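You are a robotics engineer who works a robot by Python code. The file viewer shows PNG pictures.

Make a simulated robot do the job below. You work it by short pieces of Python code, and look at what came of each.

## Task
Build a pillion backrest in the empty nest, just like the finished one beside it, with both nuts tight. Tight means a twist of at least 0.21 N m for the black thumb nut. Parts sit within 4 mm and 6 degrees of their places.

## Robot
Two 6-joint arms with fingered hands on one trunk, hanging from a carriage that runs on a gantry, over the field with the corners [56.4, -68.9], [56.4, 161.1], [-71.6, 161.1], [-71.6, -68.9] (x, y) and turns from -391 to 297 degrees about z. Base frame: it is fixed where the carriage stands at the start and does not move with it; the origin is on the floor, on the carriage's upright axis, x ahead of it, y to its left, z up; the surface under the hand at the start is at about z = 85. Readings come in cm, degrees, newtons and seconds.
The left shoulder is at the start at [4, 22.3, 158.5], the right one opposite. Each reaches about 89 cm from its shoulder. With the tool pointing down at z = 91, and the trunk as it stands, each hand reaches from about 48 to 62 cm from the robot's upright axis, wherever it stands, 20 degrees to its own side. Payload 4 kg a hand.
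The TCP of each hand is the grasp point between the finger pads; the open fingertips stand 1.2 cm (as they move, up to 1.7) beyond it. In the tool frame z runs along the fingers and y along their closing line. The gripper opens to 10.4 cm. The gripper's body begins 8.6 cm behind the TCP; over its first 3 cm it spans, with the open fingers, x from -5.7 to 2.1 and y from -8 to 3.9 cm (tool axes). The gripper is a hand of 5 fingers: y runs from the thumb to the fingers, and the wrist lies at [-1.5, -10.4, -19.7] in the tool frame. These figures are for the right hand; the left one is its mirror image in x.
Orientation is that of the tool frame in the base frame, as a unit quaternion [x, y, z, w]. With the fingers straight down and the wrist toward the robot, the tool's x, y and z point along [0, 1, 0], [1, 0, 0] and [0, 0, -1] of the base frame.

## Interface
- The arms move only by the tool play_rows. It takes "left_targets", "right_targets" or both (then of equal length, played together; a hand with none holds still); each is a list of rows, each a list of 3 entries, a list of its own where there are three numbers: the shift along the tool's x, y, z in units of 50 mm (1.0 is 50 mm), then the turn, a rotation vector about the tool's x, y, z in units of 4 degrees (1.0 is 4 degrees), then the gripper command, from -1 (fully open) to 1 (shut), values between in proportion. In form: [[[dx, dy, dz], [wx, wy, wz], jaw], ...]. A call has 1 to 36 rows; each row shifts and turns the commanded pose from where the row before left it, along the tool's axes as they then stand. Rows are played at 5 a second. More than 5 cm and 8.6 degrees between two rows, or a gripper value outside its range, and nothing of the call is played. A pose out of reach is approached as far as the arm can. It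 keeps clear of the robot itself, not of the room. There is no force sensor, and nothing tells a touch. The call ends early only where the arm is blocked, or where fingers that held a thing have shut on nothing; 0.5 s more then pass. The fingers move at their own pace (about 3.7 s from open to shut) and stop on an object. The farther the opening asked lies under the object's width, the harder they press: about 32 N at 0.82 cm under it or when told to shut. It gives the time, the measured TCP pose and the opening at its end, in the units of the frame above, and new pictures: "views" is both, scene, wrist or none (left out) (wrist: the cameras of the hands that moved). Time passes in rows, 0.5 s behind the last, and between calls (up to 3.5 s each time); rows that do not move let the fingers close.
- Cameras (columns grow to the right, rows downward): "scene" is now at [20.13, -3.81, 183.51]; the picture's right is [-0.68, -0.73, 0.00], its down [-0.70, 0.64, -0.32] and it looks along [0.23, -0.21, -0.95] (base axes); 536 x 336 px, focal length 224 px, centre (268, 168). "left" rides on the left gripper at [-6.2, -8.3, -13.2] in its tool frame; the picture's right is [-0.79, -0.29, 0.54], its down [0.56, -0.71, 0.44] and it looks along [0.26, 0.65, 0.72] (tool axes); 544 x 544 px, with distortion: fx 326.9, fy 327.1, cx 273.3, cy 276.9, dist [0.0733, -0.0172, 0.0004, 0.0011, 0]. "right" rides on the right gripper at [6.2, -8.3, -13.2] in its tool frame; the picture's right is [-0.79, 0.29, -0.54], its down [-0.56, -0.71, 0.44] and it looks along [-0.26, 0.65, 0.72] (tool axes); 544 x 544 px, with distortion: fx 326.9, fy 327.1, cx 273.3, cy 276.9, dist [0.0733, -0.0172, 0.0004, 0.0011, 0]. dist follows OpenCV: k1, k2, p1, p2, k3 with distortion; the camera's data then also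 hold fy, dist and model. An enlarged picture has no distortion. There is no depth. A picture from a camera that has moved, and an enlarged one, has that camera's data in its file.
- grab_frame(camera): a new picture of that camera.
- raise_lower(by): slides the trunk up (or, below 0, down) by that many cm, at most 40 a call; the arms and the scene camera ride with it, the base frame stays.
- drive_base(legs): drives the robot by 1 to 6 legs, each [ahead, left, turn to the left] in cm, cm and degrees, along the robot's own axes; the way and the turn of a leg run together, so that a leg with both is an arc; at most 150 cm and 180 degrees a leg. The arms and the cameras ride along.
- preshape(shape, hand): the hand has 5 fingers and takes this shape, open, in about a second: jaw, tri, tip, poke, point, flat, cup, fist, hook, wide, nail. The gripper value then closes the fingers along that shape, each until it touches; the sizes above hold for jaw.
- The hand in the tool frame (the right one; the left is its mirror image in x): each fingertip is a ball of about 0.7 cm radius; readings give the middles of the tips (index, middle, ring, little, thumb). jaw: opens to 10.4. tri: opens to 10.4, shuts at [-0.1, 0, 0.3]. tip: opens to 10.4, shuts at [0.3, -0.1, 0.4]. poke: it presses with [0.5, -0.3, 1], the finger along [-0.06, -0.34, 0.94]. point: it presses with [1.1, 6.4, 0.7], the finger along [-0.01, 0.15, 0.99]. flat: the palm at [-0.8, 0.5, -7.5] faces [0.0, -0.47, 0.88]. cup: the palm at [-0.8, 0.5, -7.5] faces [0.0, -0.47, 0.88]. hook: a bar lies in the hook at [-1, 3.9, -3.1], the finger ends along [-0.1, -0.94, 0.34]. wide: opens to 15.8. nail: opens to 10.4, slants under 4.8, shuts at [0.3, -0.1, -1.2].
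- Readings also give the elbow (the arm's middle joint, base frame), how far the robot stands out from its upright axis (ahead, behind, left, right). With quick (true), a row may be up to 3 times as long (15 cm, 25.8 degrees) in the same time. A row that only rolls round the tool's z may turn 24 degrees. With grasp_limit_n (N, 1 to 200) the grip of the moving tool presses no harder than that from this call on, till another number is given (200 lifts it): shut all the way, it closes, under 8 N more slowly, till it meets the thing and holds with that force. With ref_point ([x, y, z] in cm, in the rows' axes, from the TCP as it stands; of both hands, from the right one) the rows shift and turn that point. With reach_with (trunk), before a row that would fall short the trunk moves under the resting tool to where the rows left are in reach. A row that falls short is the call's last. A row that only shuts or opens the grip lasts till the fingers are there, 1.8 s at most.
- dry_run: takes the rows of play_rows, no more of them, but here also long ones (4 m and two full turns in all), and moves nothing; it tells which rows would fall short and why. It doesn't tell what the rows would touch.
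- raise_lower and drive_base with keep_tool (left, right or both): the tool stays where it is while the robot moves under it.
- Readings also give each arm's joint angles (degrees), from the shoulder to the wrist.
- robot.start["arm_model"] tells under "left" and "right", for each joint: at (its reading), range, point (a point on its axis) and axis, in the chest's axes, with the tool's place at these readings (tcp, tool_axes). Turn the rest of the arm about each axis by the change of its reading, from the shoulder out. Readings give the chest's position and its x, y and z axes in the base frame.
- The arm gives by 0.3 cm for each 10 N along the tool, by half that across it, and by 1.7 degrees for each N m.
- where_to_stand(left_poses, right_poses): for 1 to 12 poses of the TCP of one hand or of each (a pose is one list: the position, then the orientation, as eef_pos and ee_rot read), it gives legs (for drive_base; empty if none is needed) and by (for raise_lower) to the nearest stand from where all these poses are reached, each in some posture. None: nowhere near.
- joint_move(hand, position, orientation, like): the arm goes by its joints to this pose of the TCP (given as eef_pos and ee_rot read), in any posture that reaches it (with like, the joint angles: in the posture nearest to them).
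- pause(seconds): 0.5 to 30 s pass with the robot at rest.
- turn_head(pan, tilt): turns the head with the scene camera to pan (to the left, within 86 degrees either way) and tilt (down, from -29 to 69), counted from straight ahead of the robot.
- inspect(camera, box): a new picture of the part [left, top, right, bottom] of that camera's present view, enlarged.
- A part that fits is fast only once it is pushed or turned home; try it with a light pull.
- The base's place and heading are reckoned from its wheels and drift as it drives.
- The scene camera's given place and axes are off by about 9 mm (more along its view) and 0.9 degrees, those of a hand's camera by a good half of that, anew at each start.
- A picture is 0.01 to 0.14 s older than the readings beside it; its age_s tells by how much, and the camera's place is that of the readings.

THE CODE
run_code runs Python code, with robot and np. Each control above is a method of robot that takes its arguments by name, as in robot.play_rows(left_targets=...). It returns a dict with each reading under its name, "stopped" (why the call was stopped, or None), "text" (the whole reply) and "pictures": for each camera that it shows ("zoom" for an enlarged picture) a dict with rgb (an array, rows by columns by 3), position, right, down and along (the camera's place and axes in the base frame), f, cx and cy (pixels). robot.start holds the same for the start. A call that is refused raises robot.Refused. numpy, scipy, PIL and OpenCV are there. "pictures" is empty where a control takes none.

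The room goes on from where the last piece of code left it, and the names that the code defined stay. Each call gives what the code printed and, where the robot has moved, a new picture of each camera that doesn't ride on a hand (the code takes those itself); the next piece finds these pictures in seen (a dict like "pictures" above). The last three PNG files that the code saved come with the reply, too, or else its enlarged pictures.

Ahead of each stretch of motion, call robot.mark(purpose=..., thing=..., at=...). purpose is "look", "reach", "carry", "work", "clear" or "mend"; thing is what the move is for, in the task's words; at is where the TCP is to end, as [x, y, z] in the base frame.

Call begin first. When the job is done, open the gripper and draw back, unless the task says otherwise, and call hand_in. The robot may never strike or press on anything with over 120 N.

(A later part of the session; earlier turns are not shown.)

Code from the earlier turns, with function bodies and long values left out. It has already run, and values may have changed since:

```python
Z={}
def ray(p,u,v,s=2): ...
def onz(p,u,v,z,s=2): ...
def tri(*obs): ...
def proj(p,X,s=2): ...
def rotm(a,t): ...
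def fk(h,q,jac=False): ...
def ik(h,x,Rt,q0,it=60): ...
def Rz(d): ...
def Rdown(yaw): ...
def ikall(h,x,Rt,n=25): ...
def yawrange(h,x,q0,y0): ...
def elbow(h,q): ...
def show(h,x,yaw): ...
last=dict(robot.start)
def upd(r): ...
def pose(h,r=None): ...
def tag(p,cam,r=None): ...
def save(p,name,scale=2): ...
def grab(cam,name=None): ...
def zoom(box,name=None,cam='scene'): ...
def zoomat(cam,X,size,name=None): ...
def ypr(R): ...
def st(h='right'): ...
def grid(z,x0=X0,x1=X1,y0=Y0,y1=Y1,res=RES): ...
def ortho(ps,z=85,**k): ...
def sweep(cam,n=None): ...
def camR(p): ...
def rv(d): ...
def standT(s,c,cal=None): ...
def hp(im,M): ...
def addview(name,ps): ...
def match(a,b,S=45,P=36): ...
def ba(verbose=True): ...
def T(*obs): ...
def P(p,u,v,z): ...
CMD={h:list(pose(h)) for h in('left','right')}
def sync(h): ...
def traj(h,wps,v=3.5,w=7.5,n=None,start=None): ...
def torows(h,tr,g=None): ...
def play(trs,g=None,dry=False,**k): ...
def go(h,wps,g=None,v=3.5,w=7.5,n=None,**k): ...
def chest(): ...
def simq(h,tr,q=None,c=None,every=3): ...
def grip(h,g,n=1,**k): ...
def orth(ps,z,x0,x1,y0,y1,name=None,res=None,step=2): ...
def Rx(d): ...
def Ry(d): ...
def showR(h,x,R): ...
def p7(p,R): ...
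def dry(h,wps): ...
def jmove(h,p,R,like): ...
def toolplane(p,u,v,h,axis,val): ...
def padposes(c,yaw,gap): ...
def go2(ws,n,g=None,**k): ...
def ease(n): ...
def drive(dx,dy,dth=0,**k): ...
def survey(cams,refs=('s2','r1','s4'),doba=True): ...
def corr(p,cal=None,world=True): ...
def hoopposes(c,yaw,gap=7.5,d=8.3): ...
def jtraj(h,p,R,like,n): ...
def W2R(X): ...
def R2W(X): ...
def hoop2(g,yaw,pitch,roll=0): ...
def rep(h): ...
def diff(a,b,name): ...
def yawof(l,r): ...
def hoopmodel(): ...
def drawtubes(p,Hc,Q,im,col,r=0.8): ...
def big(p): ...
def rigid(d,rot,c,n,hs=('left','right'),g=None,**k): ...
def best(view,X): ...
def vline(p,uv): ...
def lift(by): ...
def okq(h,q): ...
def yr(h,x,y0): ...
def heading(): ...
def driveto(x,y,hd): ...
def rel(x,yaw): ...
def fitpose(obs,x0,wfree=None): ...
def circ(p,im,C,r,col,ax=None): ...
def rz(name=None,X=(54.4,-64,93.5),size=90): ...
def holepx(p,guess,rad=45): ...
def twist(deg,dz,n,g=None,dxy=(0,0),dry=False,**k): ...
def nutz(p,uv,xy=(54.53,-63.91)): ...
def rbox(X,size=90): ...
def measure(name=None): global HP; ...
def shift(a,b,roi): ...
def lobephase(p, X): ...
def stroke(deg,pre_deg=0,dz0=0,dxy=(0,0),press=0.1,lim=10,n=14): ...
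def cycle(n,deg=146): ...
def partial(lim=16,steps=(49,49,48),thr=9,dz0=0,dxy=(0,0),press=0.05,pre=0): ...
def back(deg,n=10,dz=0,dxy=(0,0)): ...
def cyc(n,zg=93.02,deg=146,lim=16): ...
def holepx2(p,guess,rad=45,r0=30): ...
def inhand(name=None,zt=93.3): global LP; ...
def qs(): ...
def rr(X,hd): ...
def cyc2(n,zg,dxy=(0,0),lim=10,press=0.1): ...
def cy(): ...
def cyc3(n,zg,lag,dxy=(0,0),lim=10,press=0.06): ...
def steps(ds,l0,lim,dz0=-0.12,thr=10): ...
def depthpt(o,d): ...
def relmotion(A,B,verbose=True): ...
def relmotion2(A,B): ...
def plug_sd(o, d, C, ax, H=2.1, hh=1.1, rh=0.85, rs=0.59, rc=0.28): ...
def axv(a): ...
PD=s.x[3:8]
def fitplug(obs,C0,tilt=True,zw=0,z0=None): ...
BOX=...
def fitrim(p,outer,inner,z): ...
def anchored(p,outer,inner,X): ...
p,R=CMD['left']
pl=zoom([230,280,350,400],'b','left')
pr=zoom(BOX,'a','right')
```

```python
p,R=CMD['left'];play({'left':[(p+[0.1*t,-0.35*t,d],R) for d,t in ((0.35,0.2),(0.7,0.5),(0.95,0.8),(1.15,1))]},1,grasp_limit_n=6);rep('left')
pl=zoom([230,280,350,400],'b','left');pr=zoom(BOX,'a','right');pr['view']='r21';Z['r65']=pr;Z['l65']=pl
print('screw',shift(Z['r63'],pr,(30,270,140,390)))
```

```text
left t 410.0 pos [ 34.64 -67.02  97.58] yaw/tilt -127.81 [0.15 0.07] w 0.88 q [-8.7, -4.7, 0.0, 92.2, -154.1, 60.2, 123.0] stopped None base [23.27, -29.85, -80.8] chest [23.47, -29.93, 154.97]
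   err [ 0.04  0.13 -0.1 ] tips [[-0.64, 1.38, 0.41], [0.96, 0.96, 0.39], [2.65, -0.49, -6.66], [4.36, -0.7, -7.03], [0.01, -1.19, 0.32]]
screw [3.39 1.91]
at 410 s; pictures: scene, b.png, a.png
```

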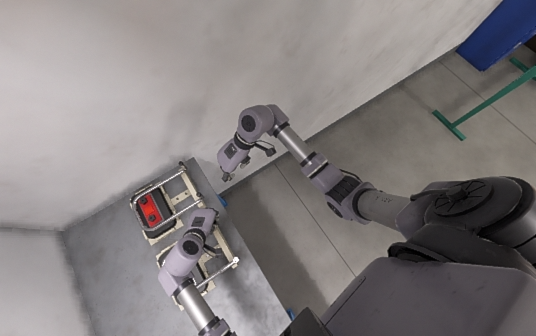

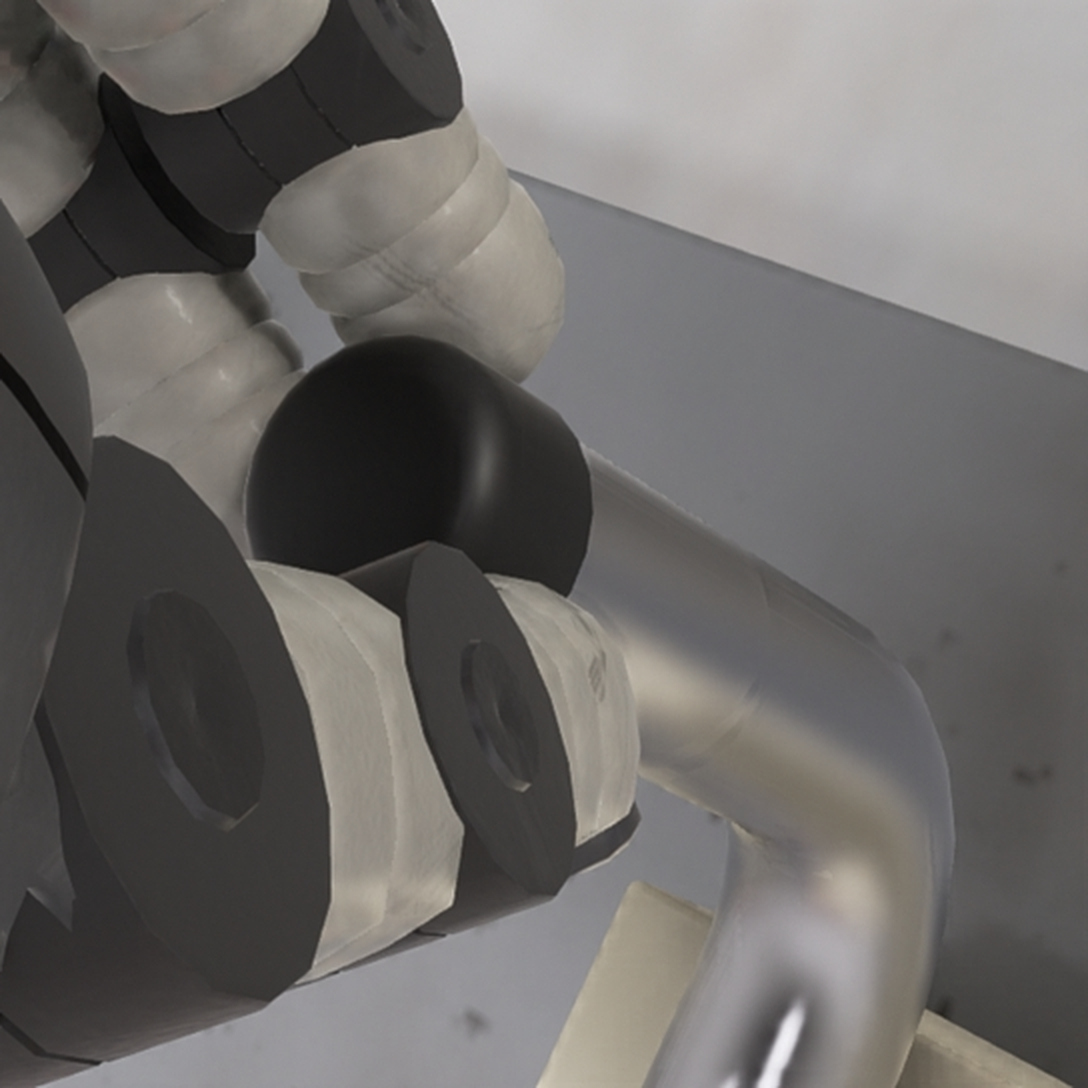

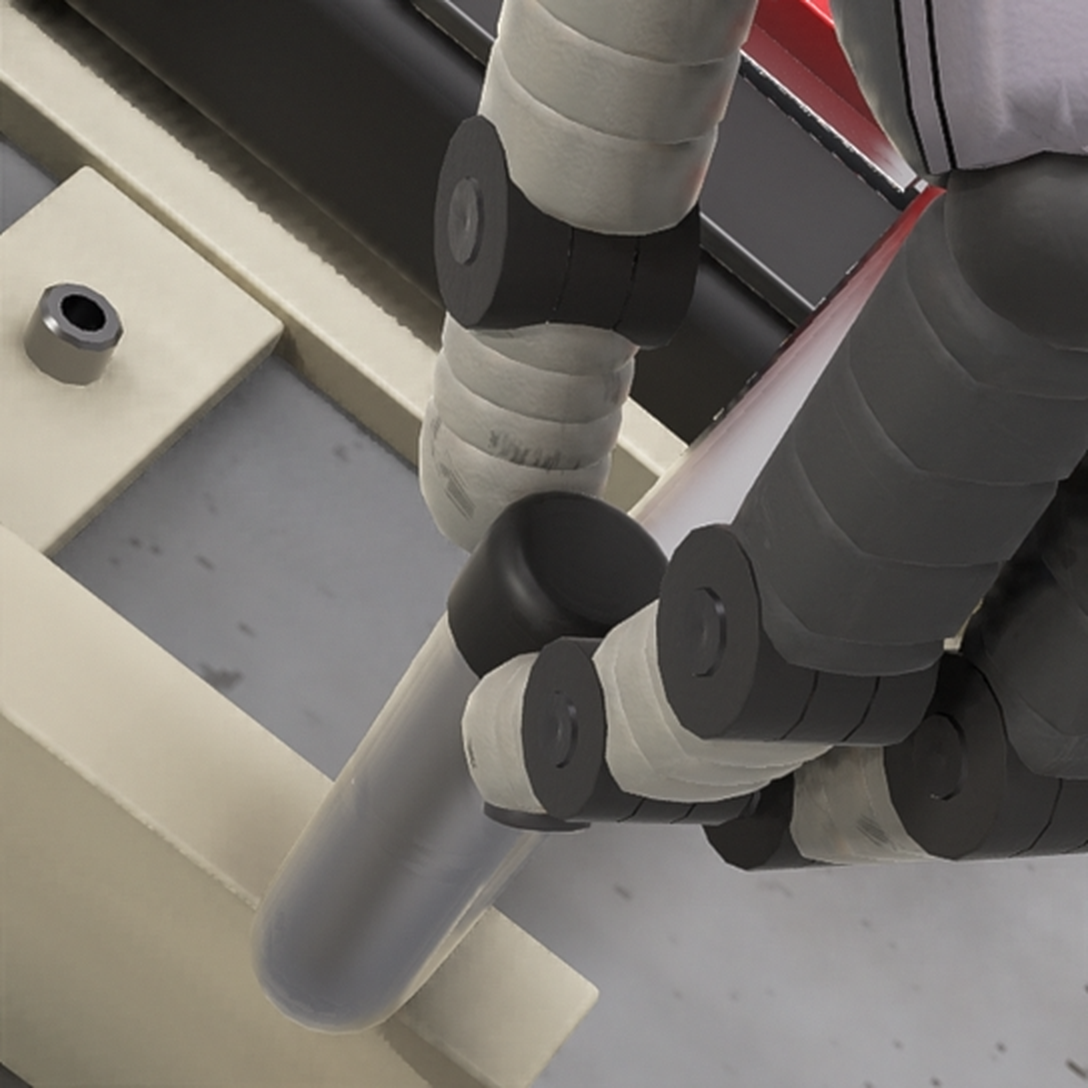

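```python
p,R=CMD['left'];play({'left':[(p+[0,-0.05*t,d],R) for d,t in ((0.15,0.5),(0.3,1))]},1);rep('left')
pl=zoom([230,280,350,400],'b','left');pr=zoom(BOX,'a','right');pr['view']='r21';Z['r66']=pr
print('bend',shift(Z['r65'],pr,(240,900,400,1050)),'plug',shift(Z['r65'],pr,(440,560,560,650)),'screw',shift(Z['r65'],pr,(30,270,140,390)))
```

```text
left t 410.6 pos [ 34.87 -67.21  97.84] yaw/tilt -127.81 [0. 0.] w 0.96 q [-8.6, -4.6, 0.0, 92.6, -154.0, 60.5, 123.2] stopped None base [23.27, -29.85, -80.8] chest [23.47, -29.92, 154.98]
   err [ 0.27 -0.01 -0.14] tips [[-0.73, 1.41, 0.29], [0.96, 0.96, 0.39], [2.65, -0.49, -6.66], [4.36, -0.7, -7.03], [-0.01, -1.27, 0.32]]
bend [17.51 -9.2 ] plug [ 20 -20] screw [0.28 0.41]
at 411 s; pictures: scene, b.png, a.png
```

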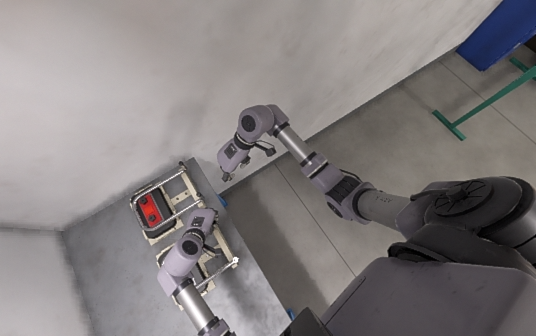

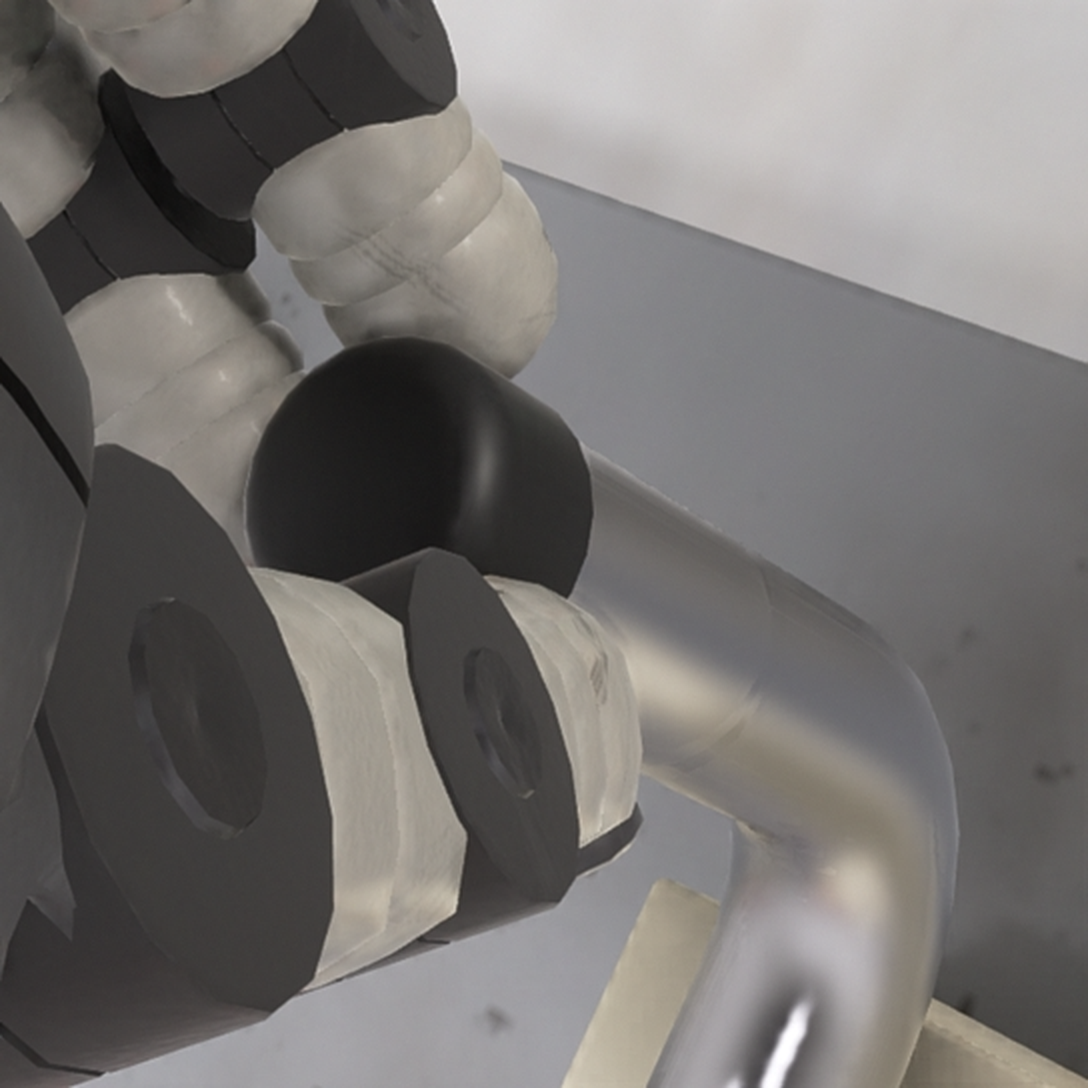

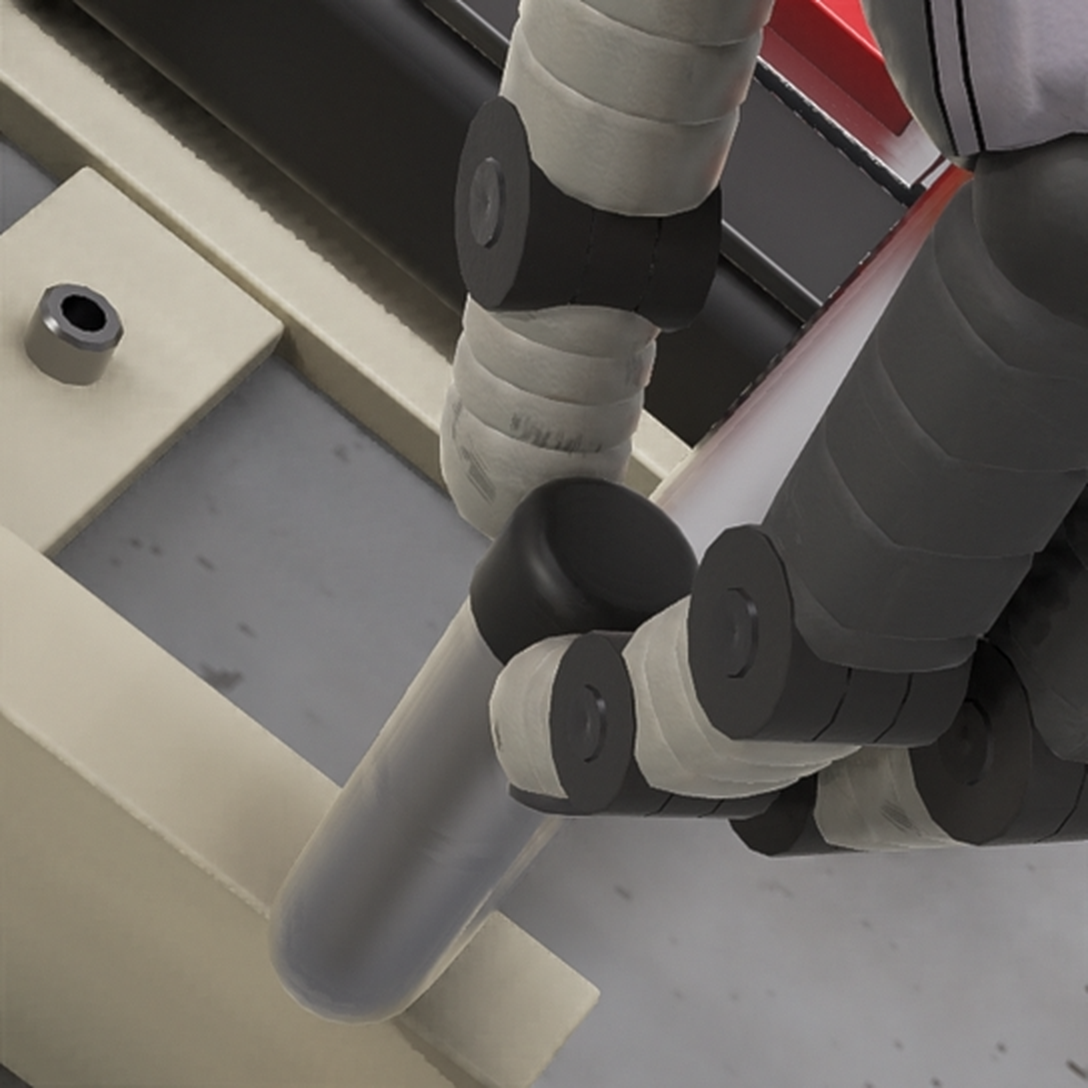

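```python
robot.mark(purpose='clear',thing='end plug',at=[34.6,-67.2,100.0])
p,R=CMD['left'];p1=p+[0,0,-0.42]
play({'left':[(p+[0,0,-0.25],R),(p1,R),(p1,R)]},[1,1,0.36]);rep('left')
PB=np.array([68.47,-25.77,87.09]);Rp=Rdown(-150);Xg=W2R([PB[0],PB[1],86.75])-Rp@np.array([0.12,0.15,0])
robot.mark(purpose='reach',thing='end plug',at=list(map(float,Xg)))
tr=traj('left',[(p1+[0,0,2.2],R),([42,-58,100.8],Rdown(-133)),([58,-38,97],Rdown(-144)),(Xg+[-1,-1.2,4.6],Rp),(Xg+[0,0,2.6],Rp)],v=3.5,w=7.5)
q=simq('left',tr);p_,R_,P_,A_=fk('left',q,True);c0,A=chest();print((c0+P_@A.T).round(0))
r=play({'left':tr},0.36,dry=True)
if 'every row is in reach' in r['text'] and (c0+P_@A.T)[:,0].max()<81 and last['left_width']>2.5:
    play({'left':tr},0.36);rep('left')
    pl=zoom([240,280,400,440],'b','left');Z['l70']=pl
    Z['tL_r']=zoomat('right',[34.5,-52.3,96.85],60,'a');Z['tL_r']['view']='r21';Z['tL_s']=zoomat('scene',[34.5,-52.3,96.85],30,'c');Z['tL_s']['view']='s21'
```

```text
left t 412.4 pos [ 34.9  -67.25  97.53] yaw/tilt -127.81 [0. 0.] w 3.13 q [-8.5, -4.6, 0.0, 91.9, -153.9, 60.1, 122.9] stopped None base [23.27, -29.85, -80.8] chest [23.47, -29.94, 154.98]
   err [ 0.3  -0.05 -0.03] tips [[-0.81, 2.43, 0.39], [1.0, 2.42, 0.25], [2.56, -0.71, -5.64], [4.24, -0.99, -6.32], [-0.07, -2.35, 0.35]]
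0 [ 34.6 -67.2  99.1] [  -9.   -5.    0.   95. -155.   63.  124.] 0
3 [ 39.01 -61.72 100.71] [ -16.    5.    0.  104. -145.   65.  124.] 0
6 [ 45.45 -53.66 100.55] [ -27.   22.    0.  108. -128.   57.  120.] 0
9 [ 51.33 -46.23  99.23] [ -39.   36.    0.  105. -109.   45.  107.] 0
12 [ 57.17 -38.99  97.29] [-50.  44.   0.  97. -85.  37.  80.] 0
15 [ 63.29 -31.86  94.72] [-55.  46.   0.  85. -63.  39.  52.] 0
18 [ 68.13 -26.26  90.44] [-49.  42.   0.  65. -58.  51.  34.] 0
19 [ 68.6  -25.69  89.35] [-47.  41.   0.  61. -59.  53.  32.] 0
[[ 39. -32. 155.]
 [ 46. -30. 155.]
 [ 66. -10. 135.]
 [ 70. -10. 126.]
 [ 78. -22. 109.]
 [ 76. -23. 105.]]
every row is in reach
left fingertips at the last pose, as now bent (base frame): [[66.1, -26.2, 89.0], [67.1, -27.7, 89.0], [70.6, -27.5, 95.1], [71.6, -28.8, 95.7], [70.8, -24.4, 89.1]]
left t 416.8 pos [ 68.66 -25.7   89.34] yaw/tilt -149.59 [ 0.2  -0.11] w 3.13 q [-46.9, 40.5, 0.0, 60.8, -58.4, 52.7, 31.9] stopped None base [23.27, -29.85, -80.8] chest [23.47, -29.94, 154.98]
   err [ 0.06 -0.01 -0.01] tips [[-0.82, 2.41, 0.32], [1.0, 2.42, 0.25], [2.53, -0.72, -5.49], [4.21, -1.08, -6.21], [-0.07, -2.35, 0.35]]
at 417 s; pictures: scene, b.png, a.png, c.png
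```

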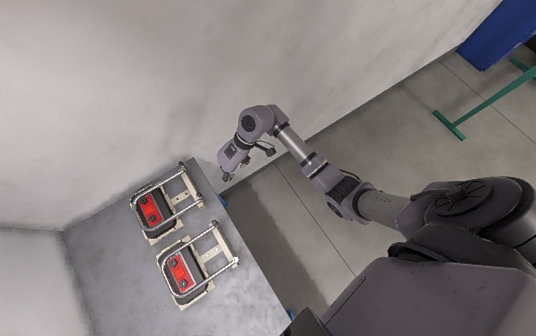

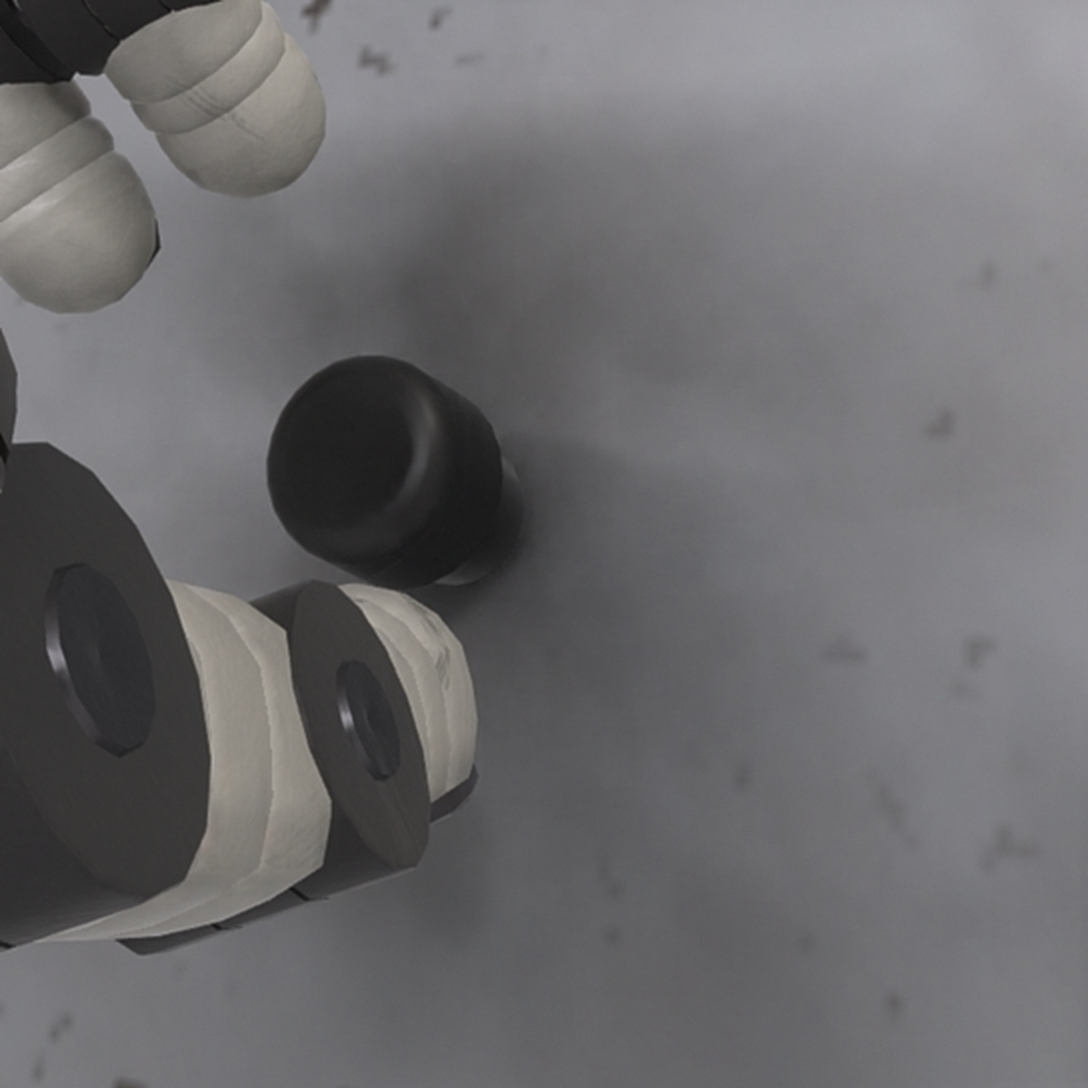

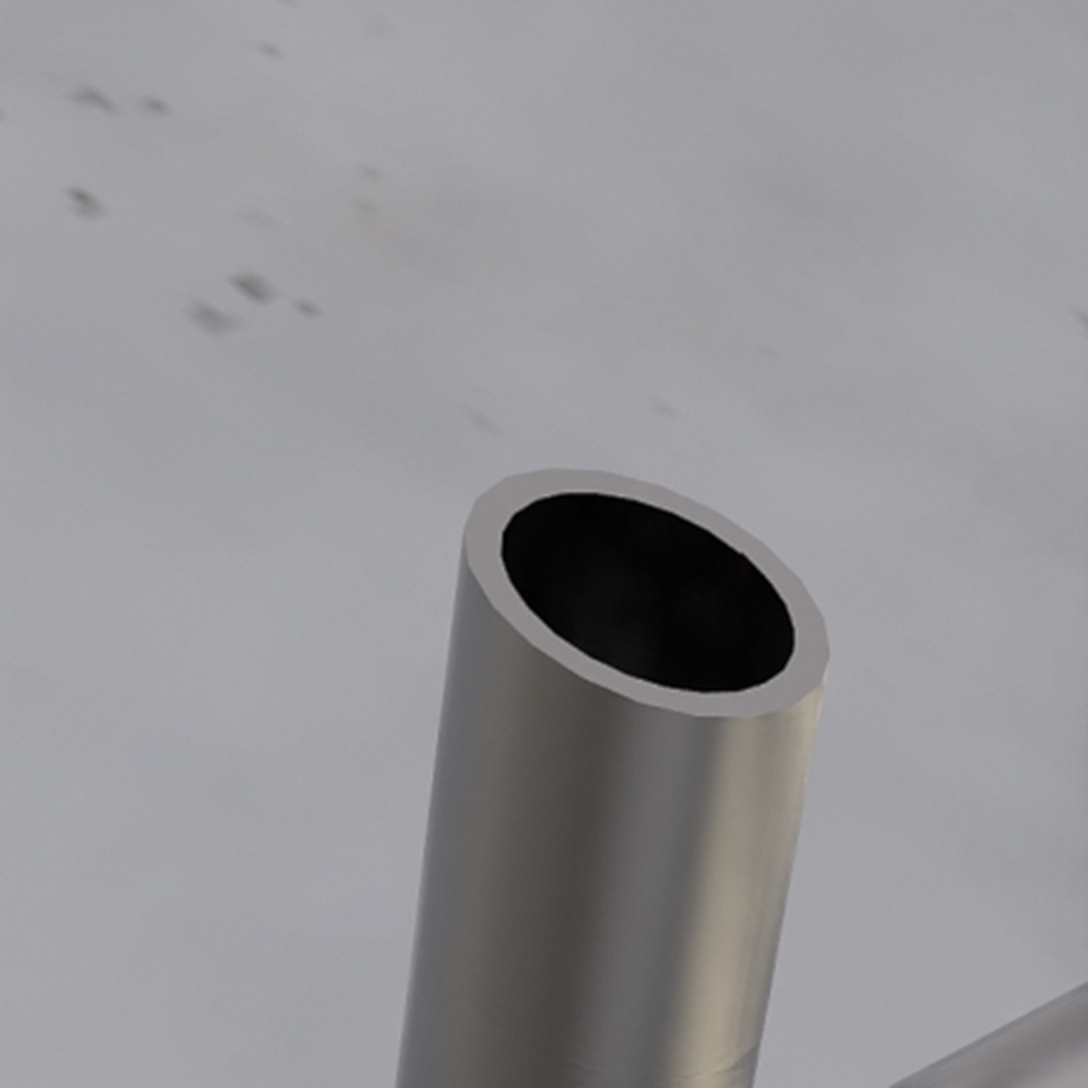

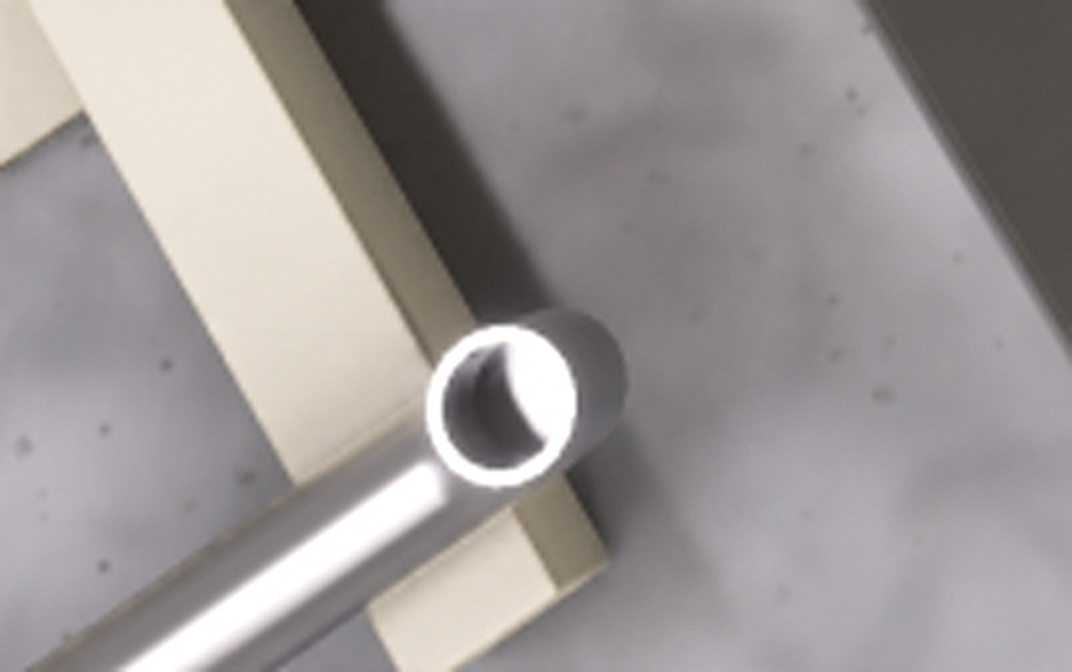

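```python
TL,e1=T((Z['tL_r'],645,593),(Z['tL_s'],503,406));print(TL,e1)
C,ax,e=fitplug([(corr(pl),[(267,468),(283,408),(325,367),(375,355),(420,370),(480,410),(501,450),(516,472),(523,510),(510,552),(475,580),(415,587),(330,566),(285,530)])],PB,False,5,87.09);print(C,e)
p,R=pose('left');d=R.T@(W2R(C)-p);print(d)
p,R=CMD['left'];Xg=p+R@np.array([d[0]-0.08,d[1]-0.15,d[2]+0.29])
if np.abs(d[:2]).max()<0.6:
    tr=traj('left',[(Xg,R)],n=4)
    play({'left':tr+[tr[-1]]*2},[0.36]*4+[1,1],grasp_limit_n=7);rep('left')
    pl=zoom([220,270,340,390],'b','left');Z['l71']=pl
```

```text
[ 34.66 -52.23  96.75] 0.03
[ 68.53 -25.89  87.09] 0.02770901740825521
[0.22 0.22 2.25]
left t 419.8 pos [ 68.82 -25.92  86.85] yaw/tilt -149.59 [ 0.3  -0.17] w 0.86 q [-41.0, 37.4, 0.0, 53.2, -61.8, 55.3, 29.7] stopped None base [23.27, -29.85, -80.8] chest [23.47, -29.94, 154.98]
   err [ 0.21 -0.07  0.04] tips [[-0.59, 1.07, 0.48], [1.01, 0.77, 0.39], [2.59, -0.69, -6.09], [4.24, -1.03, -6.64], [0.01, -1.44, 0.25]]
at 420 s; pictures: scene, b.png
```

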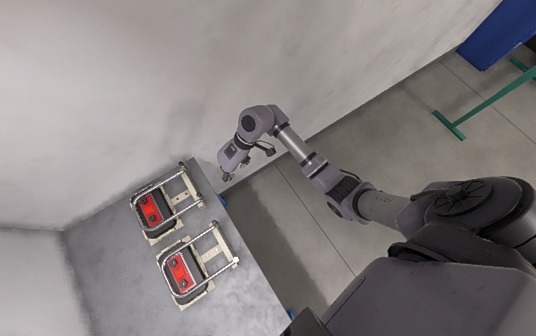

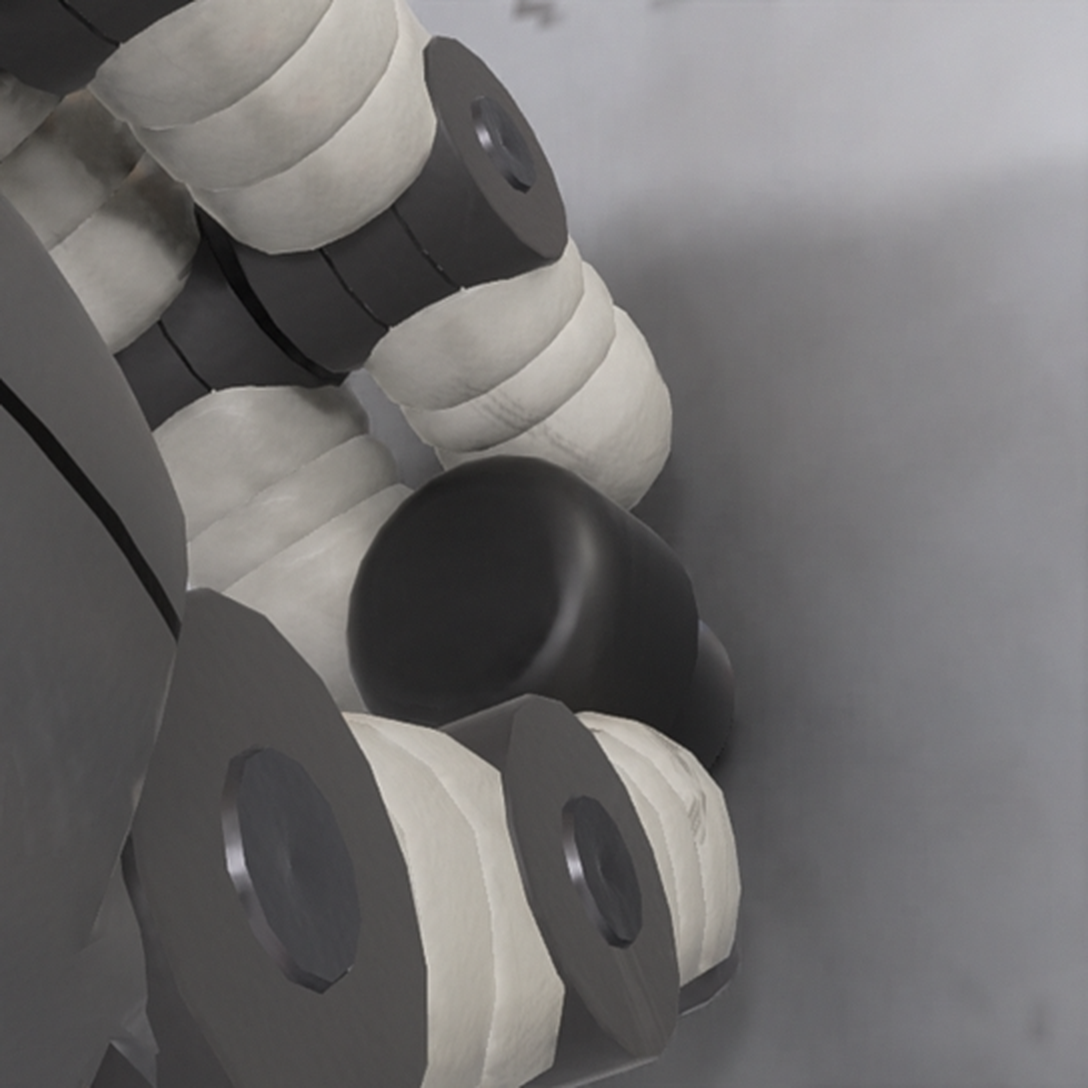

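```python
ptsL=[(347,635),(360,560),(405,500),(455,466),(510,455),(565,470),(635,516),(680,565),(697,615),(720,645),(734,695),(727,745)]
C,ax,e=fitplug([(corr(pl),ptsL)],PB,True,5,87.09);print(C,ax,e);p,R=pose('left');PT=R.T@(W2R(C-ax*PD[0])-p);print(PT,R.T@ax)
Rq=Rdown(-204)
robot.mark(purpose='carry',thing='end plug',at=list(map(float,W2R(TL+[0,0,0.8]))))
Xh=W2R(TL+[0,0,2.4])-Rq@np.array([PT[0],PT[1],0])-[0.2,-0.03,0]
tr=traj('left',[(Xg+[0,0,2.0],Rp)],n=3)
tr2=traj('left',[([63,-29.5,94.5],Rdown(-162)),([50,-40,100.0],Rdown(-185)),(Xh+[2.0,1.5,1.0],Rdown(-202)),(Xh,Rq)],v=3.0,start=tr[-1])
simq('left',tr+tr2);r=play({'left':tr+tr2},1,dry=True)
if 'every row is in reach' in r['text']:
    play({'left':tr+tr2},1);rep('left')
    pl=zoom([230,280,350,400],'b','left');BOX=rbox(TL+[0,0,0.5],110);pr=zoom(BOX,'a','right');pr['view']='r21';Z['l72']=pl;Z['r72']=pr
```

```text
[ 68.72 -25.7   87.09] [-0.05 -0.03  1.  ] 0.026011660577856865
[-0.12 -0.14  1.86] [ 0.    0.05 -1.  ]
0 [ 68.61 -25.85  87.36] [-42.  38.   0.  55. -61.  55.  30.] 0
3 [ 67.96 -26.24  89.62] [-47.  41.   0.  63. -60.  52.  33.] 0
6 [ 63.16 -29.39  94.4 ] [-54.  47.   0.  83. -69.  47.  45.] 0
9 [ 57.43 -33.84  97.81] [-51.  48.   0.  96. -87.  52.  61.] 0
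12 [ 51.36 -38.9   99.89] [ -39.   39.    0.  105. -106.   69.   72.] 0
15 [ 45.14 -43.9  100.09] [ -27.   23.    0.  106. -123.   89.   72.] 0
18 [ 38.8  -48.94 100.15] [ -17.    7.    0.  104. -140.  102.   66.] 0
21 [ 34.35 -52.34  99.15] [ -12.   -3.    0.   98. -152.  106.   60.] 0
every row is in reach
left fingertips at the last pose, as now bent (base frame): [[33.8, -51.5, 98.6], [33.4, -53.0, 98.7], [34.1, -55.1, 105.2], [33.7, -56.7, 105.8], [35.9, -53.1, 98.8]]
left t 424.7 pos [ 34.66 -52.57  99.17] yaw/tilt 156.33 [ 0.06 -0.1 ] w 0.84 q [-11.4, -2.8, 0.0, 97.8, -151.1, 106.1, 60.6] stopped None base [23.27, -29.85, -80.8] chest [23.47, -29.93, 154.98]
   err [ 0.31 -0.23  0.02] tips [[-0.59, 1.07, 0.48], [0.99, 0.83, 0.31], [2.76, -0.51, -6.72], [4.28, -0.7, -6.99], [0.15, -1.51, 0.31]]
at 425 s; pictures: scene, b.png, a.png
```

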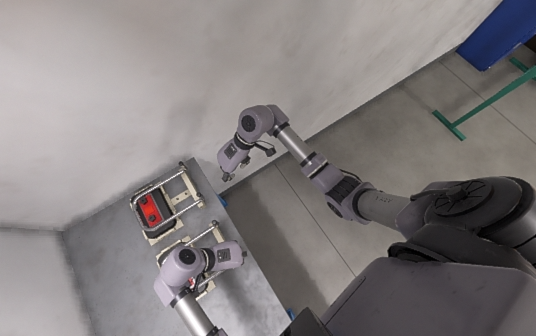

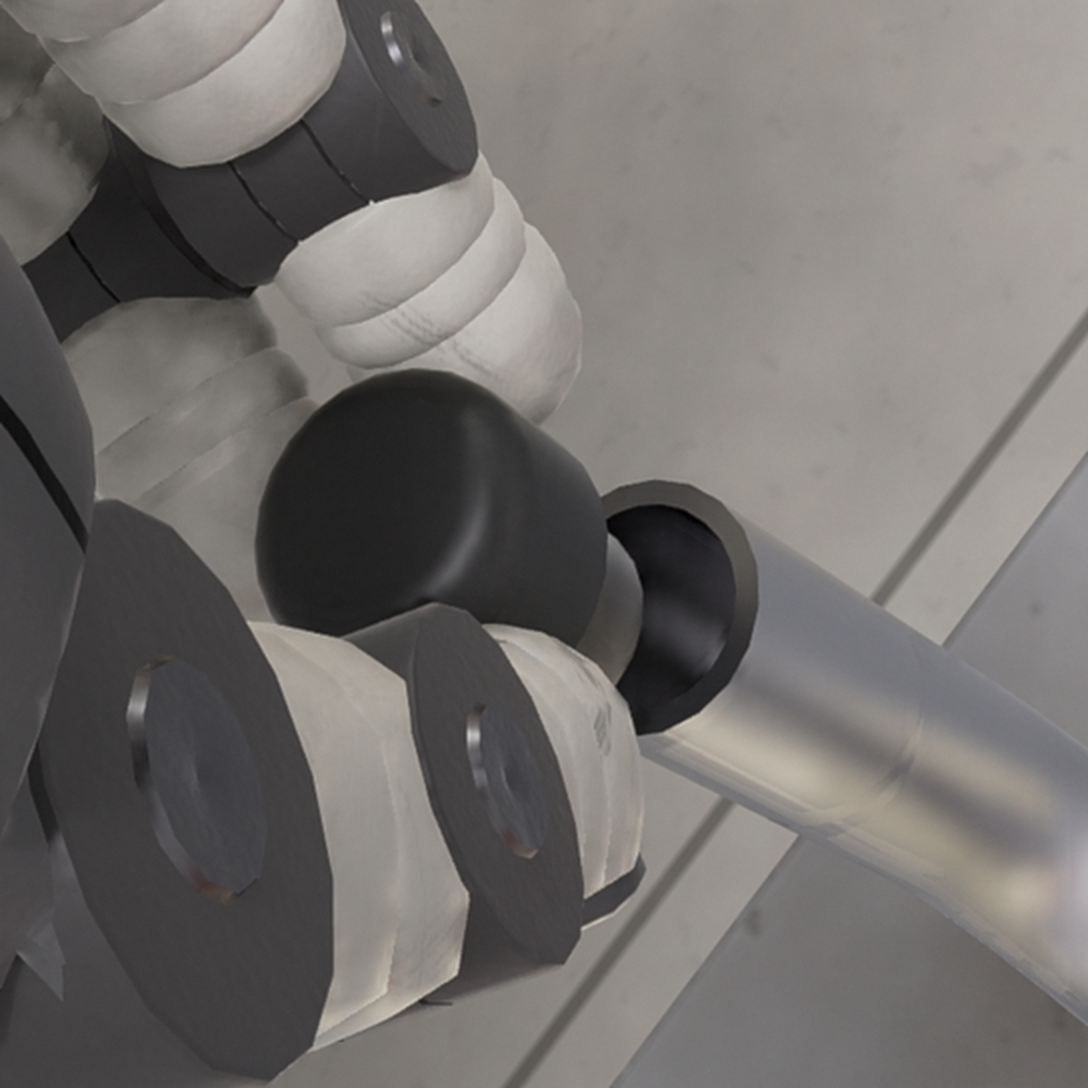

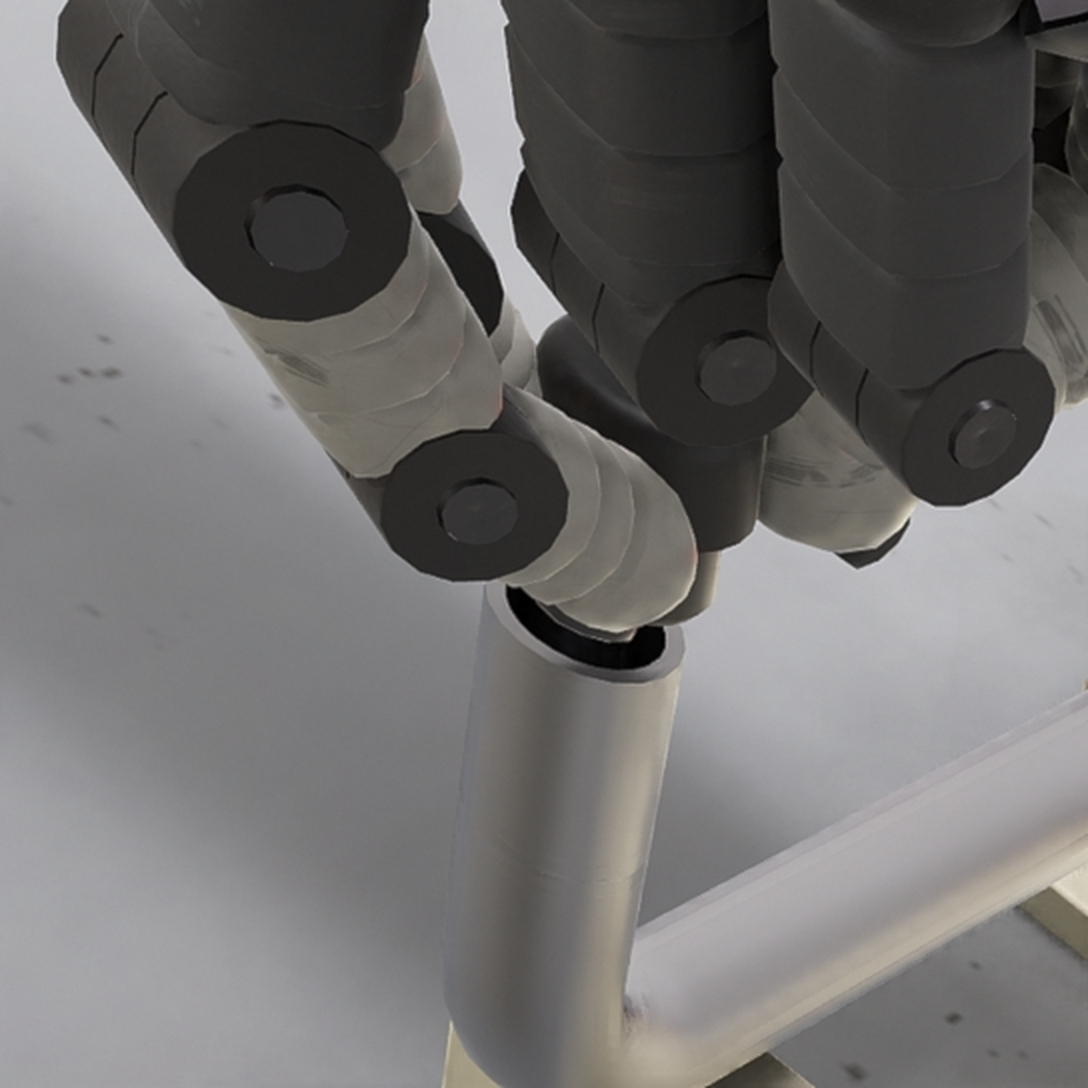

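```python
ql=anchored(pl,[(620,487),(657,480),(720,502),(754,554),(755,620),(725,686),(670,730)],[(630,507),(660,504),(700,522),(730,565),(733,620),(705,672),(660,706)],TL)
qr=anchored(pr,[(485,595),(505,631),(545,661),(600,681),(650,682),(680,664),(685,645)],[(507,595),(523,625),(560,652),(610,668),(650,664),(665,642)],TL)
ptsL2=[(u-90.67,v-88) for u,v in ptsL]
ptsR=[(537,355),(545,332),(563,317),(763,460),(757,515),(750,538),(730,549),(718,570),(712,602),(700,618),(678,624)]
for tl in (False,True):
    C,ax,e=fitplug([(ql,ptsL2),(qr,ptsR)],TL+[0,0,2.7],tl);Bt=C-ax*PD[0];print(C,ax,e,'bottom-tube',Bt-TL)
```

```text
rim [ 34.61 -52.45  96.75] 0.01
  rim [ 34.7  -52.23  96.75] 0.025
[ 34.68 -52.52  99.54] [-0.  0.  1.] 0.082816043967465 bottom-tube [ 0.02 -0.29  0.68]
[ 34.69 -52.47  99.58] [-0.04  0.05  1.  ] 0.02820380014826368 bottom-tube [ 0.1  -0.35  0.72]
at 425 s; pictures: none, as the robot has not moved
```

```python
p,R=CMD['left'];go('left',[(p+[-0.1,0.36,-0.53],R)],1,n=2);rep('left')
pl=zoom([230,280,350,400],'b','left');pr=zoom(BOX,'a','right');pr['view']='r21'
```

```text
left t 425.4 pos [ 34.47 -52.1   98.64] yaw/tilt 156.49 [ 0.06 -0.1 ] w 0.84 q [-12.1, -2.7, 0.0, 97.3, -151.2, 104.9, 60.0] stopped None base [23.27, -29.85, -80.8] chest [23.47, -29.94, 154.98]
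   err [ 0.22 -0.12  0.02] tips [[-0.59, 1.07, 0.48], [0.99, 0.83, 0.31], [2.76, -0.51, -6.72], [4.28, -0.7, -6.99], [0.15, -1.51, 0.31]]
at 425 s; pictures: scene, b.png, a.png
```

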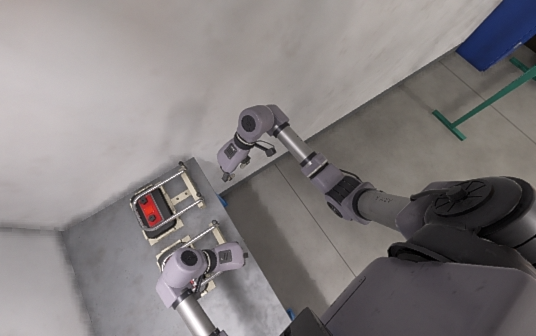

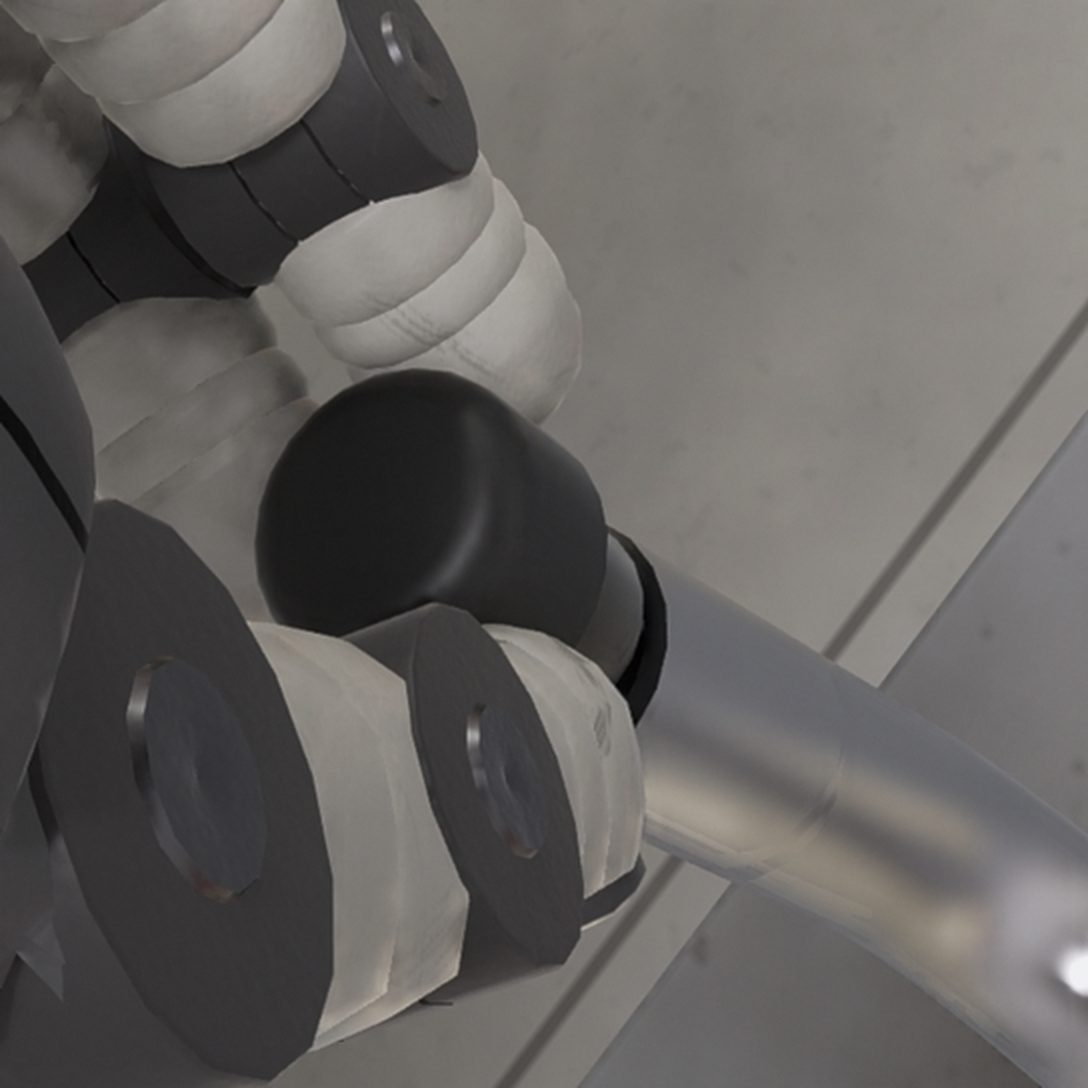

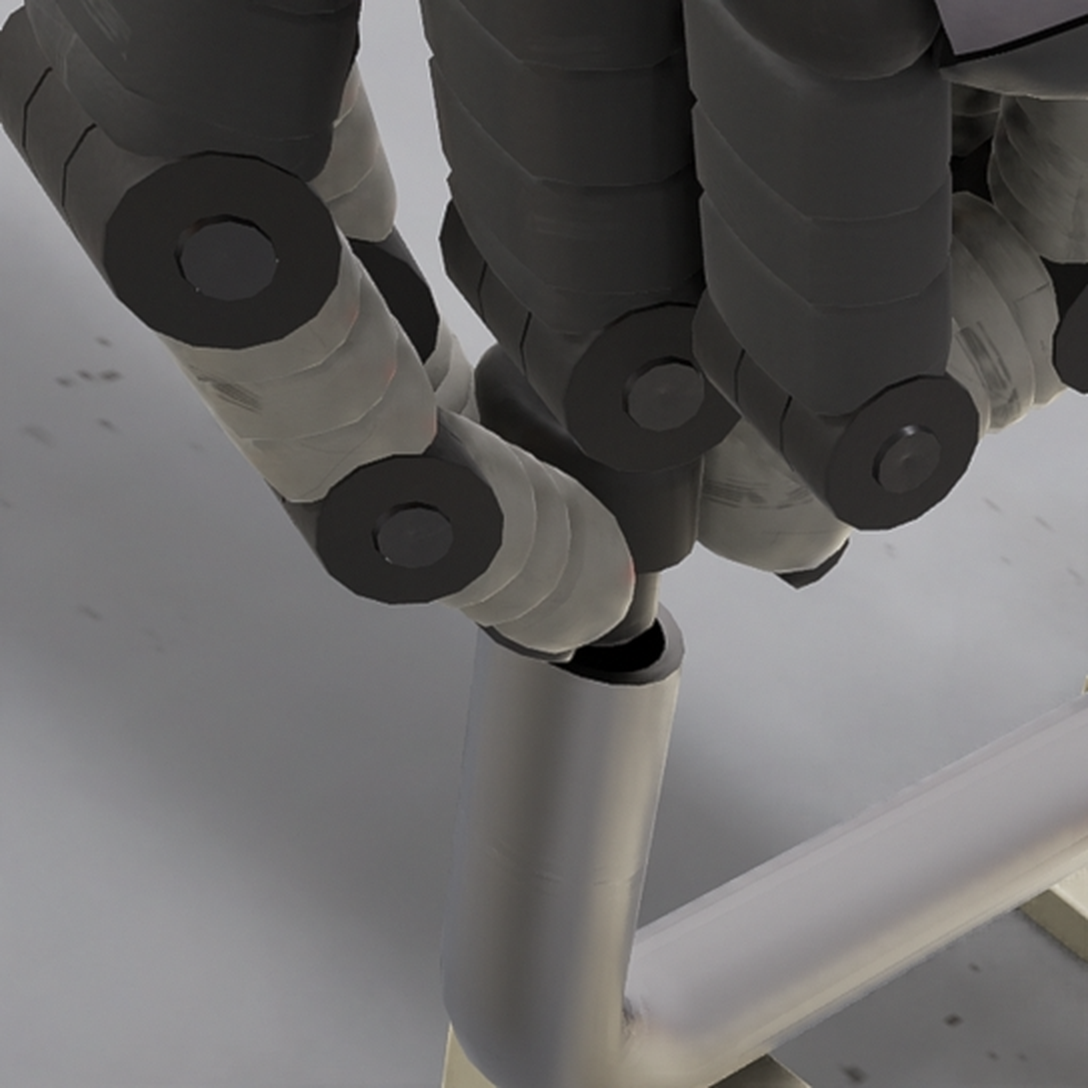

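```python
ql=anchored(pl,[(608,525),(630,538),(657,574),(666,606),(666,650),(655,695),(637,722)],[],TL)
qr=anchored(pr,[(485,595),(505,631),(545,661),(600,681),(650,682),(680,664),(685,645)],[(507,595),(523,625),(560,652),(610,668),(650,664),(665,642)],TL)
ptsR=[(475,385),(481,360),(497,343),(703,470),(697,530),(688,560),(665,572),(658,590),(652,620),(635,638),(615,644)]
C,ax,e=fitplug([(ql,ptsL2),(qr,ptsR)],TL+[0,0,2.3],True);Bt=C-ax*PD[0];print(C,ax,e,'bottom-tube',Bt-TL)
```

```text
rim [ 34.67 -52.34  96.75] 0.008
  rim [ 34.69 -52.24  96.75] 0.025
[ 34.65 -52.    98.96] [-0.02  0.05  1.  ] 0.027336698678597948 bottom-tube [0.04 0.13 0.11]
at 425 s; pictures: none, as the robot has not moved
```

```python
robot.mark(purpose='work',thing='end plug',at=list(map(float,CMD['left'][0]-[0,0,1.3])))
p,R=CMD['left'];play({'left':[(p+[-0.04,-0.13,-d],R) for d in (0.03,0.2,0.4,0.55)]},1,grasp_limit_n=10);rep('left')
pl=zoom([230,280,350,400],'b','left');pr=zoom(BOX,'a','right');pr['view']='r21'
```

```text
left t 426.7 pos [ 34.38 -52.33  98.26] yaw/tilt 156.33 [-0.1  -0.06] w 0.83 q [-11.8, -2.9, 0.0, 96.1, -151.5, 104.1, 59.5] stopped None base [23.27, -29.85, -80.8] chest [23.49, -29.95, 154.98]
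   err [ 0.17 -0.22  0.19] tips [[-0.65, 1.11, 0.4], [0.99, 0.83, 0.31], [2.76, -0.51, -6.72], [4.28, -0.7, -6.99], [0.0, -1.5, 0.37]]
at 427 s; pictures: scene, b.png, a.png
```

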